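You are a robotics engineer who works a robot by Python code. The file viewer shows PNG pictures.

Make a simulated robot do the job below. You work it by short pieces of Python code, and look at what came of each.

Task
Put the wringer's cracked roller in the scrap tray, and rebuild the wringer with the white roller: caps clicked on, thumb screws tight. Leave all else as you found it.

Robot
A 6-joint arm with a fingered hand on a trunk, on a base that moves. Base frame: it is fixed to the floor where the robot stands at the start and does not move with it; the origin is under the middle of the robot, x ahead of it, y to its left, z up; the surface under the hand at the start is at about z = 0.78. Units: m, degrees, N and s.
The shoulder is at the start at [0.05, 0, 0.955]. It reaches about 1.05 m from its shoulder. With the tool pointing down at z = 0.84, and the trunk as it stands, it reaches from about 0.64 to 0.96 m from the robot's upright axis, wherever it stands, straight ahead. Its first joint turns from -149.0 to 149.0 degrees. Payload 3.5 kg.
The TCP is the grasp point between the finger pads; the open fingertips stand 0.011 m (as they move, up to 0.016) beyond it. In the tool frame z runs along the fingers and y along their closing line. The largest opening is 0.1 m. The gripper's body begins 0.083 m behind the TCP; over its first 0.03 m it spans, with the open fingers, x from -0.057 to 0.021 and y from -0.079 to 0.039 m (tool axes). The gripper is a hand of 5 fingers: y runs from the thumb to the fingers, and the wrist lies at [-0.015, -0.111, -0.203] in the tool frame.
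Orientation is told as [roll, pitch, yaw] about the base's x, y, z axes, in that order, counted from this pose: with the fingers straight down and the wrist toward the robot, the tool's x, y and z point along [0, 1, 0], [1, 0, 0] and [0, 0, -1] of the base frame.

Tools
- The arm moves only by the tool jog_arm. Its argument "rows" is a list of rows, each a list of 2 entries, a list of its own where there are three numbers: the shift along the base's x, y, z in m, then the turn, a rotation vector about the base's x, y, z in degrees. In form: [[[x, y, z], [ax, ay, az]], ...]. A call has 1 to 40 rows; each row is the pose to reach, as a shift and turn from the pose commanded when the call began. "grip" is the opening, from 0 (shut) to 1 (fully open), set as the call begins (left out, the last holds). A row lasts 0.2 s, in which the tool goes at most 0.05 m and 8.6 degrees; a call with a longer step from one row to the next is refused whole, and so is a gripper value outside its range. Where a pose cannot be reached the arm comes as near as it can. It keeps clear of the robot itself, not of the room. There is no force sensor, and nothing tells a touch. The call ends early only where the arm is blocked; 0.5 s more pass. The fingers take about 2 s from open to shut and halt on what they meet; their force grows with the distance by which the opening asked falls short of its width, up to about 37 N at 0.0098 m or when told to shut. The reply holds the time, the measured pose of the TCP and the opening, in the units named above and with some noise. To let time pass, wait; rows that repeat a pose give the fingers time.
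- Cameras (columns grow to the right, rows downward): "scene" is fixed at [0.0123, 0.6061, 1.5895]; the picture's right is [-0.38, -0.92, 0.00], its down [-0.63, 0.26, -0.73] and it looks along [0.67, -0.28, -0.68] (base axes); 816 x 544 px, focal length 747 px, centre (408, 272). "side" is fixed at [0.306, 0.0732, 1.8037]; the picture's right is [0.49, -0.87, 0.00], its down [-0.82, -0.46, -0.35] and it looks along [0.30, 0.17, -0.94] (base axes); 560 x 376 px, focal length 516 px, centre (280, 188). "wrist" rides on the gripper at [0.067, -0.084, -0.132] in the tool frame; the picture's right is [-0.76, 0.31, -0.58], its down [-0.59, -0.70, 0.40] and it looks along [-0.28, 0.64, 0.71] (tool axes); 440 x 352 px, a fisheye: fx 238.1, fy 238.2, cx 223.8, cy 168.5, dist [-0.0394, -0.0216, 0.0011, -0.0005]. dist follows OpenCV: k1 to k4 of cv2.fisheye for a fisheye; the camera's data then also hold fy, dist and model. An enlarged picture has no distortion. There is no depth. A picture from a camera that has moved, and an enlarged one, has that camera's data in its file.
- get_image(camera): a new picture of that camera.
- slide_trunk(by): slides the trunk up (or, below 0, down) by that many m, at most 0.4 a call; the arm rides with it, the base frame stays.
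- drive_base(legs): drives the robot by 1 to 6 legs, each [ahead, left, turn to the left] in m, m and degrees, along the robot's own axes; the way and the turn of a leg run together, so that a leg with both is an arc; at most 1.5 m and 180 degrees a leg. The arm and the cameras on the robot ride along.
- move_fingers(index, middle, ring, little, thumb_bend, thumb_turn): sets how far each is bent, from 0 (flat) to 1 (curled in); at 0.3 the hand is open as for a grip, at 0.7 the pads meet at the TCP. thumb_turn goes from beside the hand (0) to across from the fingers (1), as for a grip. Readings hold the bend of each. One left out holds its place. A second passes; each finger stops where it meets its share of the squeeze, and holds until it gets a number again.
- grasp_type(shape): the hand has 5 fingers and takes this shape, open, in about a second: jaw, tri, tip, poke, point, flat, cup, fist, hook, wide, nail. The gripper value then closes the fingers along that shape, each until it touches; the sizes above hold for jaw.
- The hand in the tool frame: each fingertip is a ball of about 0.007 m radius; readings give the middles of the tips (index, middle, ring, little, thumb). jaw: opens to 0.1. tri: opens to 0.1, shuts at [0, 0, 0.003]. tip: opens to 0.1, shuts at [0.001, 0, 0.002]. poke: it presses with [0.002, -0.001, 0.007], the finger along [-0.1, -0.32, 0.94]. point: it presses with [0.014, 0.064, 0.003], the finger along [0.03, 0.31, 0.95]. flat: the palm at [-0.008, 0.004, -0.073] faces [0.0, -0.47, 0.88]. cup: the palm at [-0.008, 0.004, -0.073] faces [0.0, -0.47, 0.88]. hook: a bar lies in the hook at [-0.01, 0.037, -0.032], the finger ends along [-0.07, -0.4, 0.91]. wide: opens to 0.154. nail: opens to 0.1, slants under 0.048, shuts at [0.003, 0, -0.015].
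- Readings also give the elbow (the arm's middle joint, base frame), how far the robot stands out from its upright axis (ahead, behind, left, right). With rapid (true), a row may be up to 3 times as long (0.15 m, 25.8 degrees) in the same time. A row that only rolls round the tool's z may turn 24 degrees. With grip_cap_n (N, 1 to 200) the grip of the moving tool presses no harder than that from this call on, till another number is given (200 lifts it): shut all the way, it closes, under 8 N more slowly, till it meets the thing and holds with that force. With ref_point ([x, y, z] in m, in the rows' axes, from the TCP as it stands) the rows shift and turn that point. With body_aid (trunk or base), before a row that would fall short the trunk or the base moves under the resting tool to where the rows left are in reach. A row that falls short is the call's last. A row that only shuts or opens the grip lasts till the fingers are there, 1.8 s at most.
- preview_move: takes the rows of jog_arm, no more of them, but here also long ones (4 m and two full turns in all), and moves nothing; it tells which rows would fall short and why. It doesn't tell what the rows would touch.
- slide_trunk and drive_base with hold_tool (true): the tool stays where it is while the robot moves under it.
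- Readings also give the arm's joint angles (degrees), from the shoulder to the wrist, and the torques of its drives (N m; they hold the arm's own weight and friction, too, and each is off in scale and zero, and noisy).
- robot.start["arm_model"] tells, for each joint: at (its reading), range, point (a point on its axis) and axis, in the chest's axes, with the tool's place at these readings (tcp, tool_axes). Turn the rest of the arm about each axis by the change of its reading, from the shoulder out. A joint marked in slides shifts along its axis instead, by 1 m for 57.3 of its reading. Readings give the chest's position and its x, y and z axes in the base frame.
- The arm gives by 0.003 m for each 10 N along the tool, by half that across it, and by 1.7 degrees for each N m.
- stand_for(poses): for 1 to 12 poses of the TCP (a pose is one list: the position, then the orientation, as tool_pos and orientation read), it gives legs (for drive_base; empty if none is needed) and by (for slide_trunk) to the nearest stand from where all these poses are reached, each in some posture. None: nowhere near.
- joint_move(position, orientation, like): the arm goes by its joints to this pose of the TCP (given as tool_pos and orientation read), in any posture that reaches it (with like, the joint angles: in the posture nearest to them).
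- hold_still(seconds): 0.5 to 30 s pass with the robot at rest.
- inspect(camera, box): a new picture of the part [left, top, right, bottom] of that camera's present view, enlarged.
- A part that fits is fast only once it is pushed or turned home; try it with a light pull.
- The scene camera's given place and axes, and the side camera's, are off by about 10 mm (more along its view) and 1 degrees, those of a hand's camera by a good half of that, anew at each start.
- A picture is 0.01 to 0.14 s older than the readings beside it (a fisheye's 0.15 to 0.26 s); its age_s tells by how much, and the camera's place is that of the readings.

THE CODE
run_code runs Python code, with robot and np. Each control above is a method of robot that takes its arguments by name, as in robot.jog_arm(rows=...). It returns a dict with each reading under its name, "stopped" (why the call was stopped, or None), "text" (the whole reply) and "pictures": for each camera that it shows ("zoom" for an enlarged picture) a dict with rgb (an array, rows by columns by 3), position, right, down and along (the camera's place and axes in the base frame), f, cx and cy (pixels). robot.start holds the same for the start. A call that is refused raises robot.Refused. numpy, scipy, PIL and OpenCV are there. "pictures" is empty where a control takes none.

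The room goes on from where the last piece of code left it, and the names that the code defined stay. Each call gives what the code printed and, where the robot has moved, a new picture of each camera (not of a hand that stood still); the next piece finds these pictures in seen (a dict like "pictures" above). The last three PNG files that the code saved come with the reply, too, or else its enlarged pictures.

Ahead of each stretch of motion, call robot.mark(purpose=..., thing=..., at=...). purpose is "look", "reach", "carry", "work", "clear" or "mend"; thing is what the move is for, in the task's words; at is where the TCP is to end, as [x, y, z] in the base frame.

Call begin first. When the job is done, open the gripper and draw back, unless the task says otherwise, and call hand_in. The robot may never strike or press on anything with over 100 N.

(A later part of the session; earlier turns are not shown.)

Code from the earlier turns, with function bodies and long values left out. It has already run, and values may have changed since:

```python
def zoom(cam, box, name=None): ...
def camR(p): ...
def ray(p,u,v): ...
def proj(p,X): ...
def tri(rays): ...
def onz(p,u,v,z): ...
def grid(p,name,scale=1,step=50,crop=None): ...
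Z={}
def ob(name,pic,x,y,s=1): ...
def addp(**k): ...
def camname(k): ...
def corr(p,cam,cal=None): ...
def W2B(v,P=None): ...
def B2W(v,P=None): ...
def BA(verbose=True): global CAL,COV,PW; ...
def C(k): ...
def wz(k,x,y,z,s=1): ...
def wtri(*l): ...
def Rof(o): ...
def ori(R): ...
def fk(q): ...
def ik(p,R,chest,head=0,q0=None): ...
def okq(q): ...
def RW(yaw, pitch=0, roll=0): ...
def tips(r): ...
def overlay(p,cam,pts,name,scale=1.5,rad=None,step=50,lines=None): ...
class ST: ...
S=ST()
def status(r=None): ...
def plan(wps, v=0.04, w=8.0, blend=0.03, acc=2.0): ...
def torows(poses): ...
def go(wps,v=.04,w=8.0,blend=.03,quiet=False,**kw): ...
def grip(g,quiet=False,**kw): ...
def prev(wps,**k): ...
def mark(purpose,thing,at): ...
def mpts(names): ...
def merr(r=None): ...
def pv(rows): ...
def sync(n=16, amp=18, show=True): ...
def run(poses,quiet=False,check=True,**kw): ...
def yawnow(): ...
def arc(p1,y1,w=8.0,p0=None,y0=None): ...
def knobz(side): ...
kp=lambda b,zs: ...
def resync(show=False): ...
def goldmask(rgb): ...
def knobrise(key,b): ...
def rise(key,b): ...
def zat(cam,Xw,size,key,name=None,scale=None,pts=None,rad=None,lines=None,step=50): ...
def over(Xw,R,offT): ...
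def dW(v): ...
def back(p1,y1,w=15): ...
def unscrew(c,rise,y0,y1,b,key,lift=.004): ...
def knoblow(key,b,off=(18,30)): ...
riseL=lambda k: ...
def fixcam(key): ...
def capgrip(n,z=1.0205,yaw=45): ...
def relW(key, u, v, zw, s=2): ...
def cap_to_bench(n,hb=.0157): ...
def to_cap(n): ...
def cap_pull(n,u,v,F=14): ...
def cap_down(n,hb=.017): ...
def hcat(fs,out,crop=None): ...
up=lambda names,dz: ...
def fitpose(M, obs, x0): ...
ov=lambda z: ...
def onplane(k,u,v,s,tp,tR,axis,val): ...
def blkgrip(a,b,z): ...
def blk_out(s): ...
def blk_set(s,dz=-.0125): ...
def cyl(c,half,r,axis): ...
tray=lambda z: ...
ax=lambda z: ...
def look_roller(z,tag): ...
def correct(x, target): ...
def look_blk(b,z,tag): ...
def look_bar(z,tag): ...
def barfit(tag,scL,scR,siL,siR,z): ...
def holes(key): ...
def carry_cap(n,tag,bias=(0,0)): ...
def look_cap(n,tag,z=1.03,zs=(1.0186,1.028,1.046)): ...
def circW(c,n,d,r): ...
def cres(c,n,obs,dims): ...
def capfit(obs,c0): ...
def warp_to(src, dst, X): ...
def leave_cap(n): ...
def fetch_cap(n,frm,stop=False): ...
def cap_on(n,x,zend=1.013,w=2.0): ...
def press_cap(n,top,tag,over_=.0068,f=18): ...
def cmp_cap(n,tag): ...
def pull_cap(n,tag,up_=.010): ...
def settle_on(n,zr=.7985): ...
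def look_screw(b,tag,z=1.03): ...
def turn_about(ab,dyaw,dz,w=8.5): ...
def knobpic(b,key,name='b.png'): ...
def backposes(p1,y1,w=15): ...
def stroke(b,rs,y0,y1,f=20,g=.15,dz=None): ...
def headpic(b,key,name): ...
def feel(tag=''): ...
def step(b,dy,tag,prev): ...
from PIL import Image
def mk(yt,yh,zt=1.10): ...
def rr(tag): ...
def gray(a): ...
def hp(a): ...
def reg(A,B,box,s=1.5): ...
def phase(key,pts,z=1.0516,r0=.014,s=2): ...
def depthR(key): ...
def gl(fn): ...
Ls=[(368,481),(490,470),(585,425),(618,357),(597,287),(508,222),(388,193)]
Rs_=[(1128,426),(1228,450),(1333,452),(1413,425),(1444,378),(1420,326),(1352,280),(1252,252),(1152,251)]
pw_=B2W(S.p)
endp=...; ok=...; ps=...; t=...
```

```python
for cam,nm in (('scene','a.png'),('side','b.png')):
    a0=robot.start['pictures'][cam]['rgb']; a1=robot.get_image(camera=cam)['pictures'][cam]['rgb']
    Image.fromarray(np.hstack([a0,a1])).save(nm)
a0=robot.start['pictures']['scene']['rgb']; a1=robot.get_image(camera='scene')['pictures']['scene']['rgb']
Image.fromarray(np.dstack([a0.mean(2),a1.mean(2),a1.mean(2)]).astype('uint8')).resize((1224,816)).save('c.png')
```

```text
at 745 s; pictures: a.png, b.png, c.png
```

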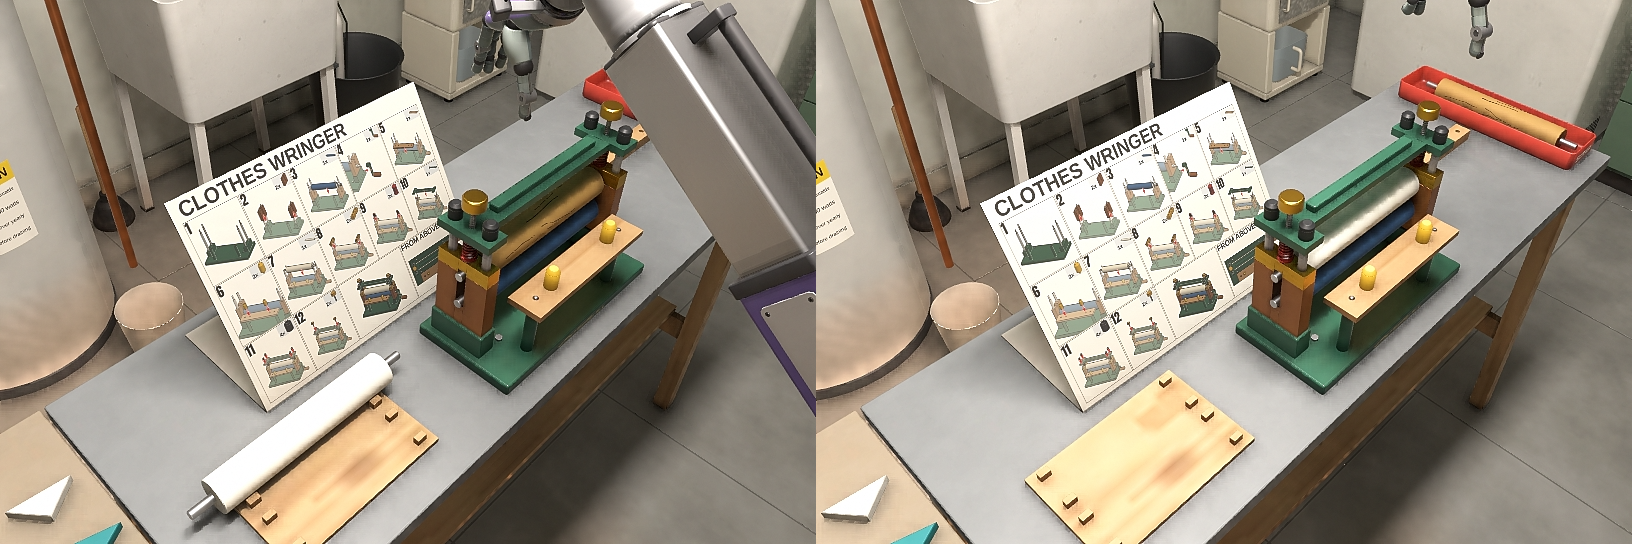

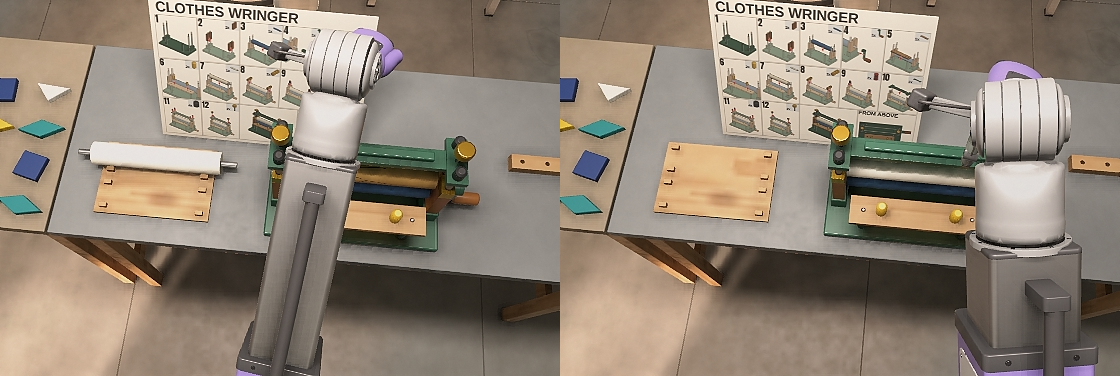

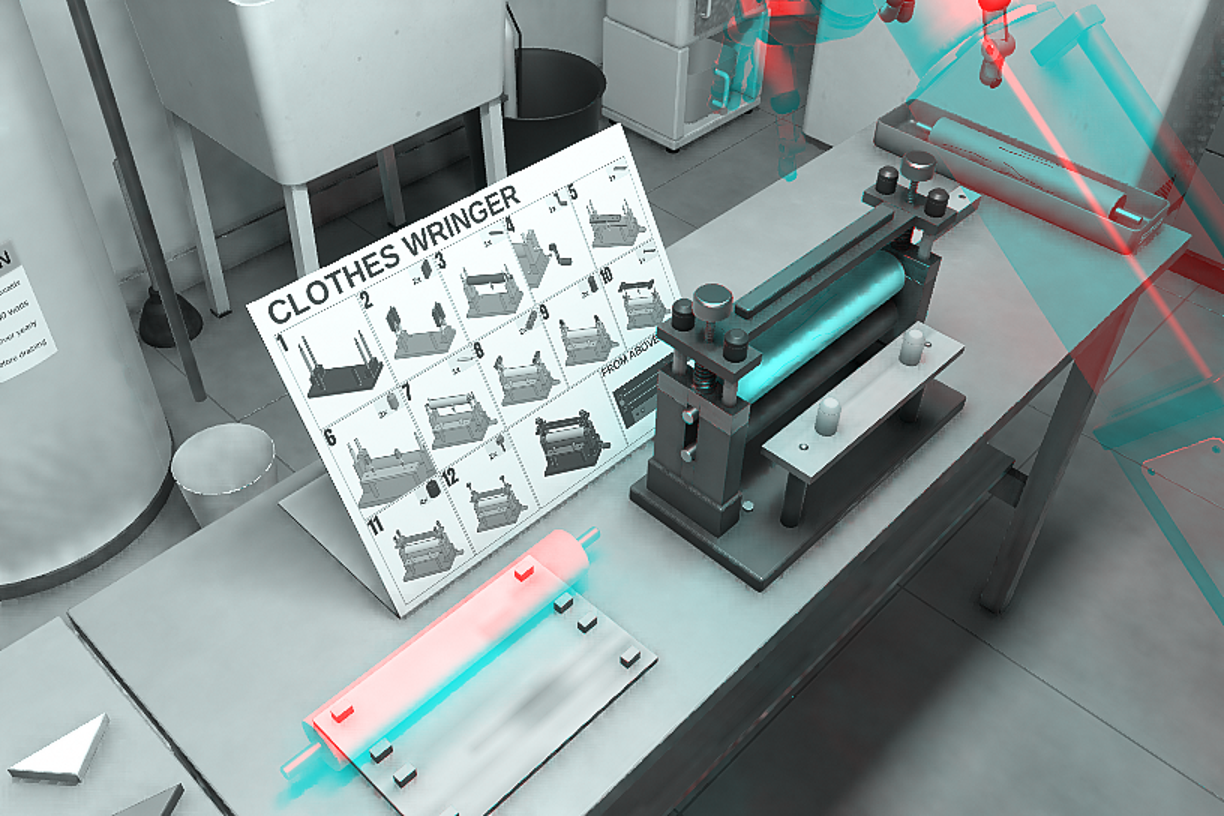

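Request:
hand_in()

```text
Handed in.
```

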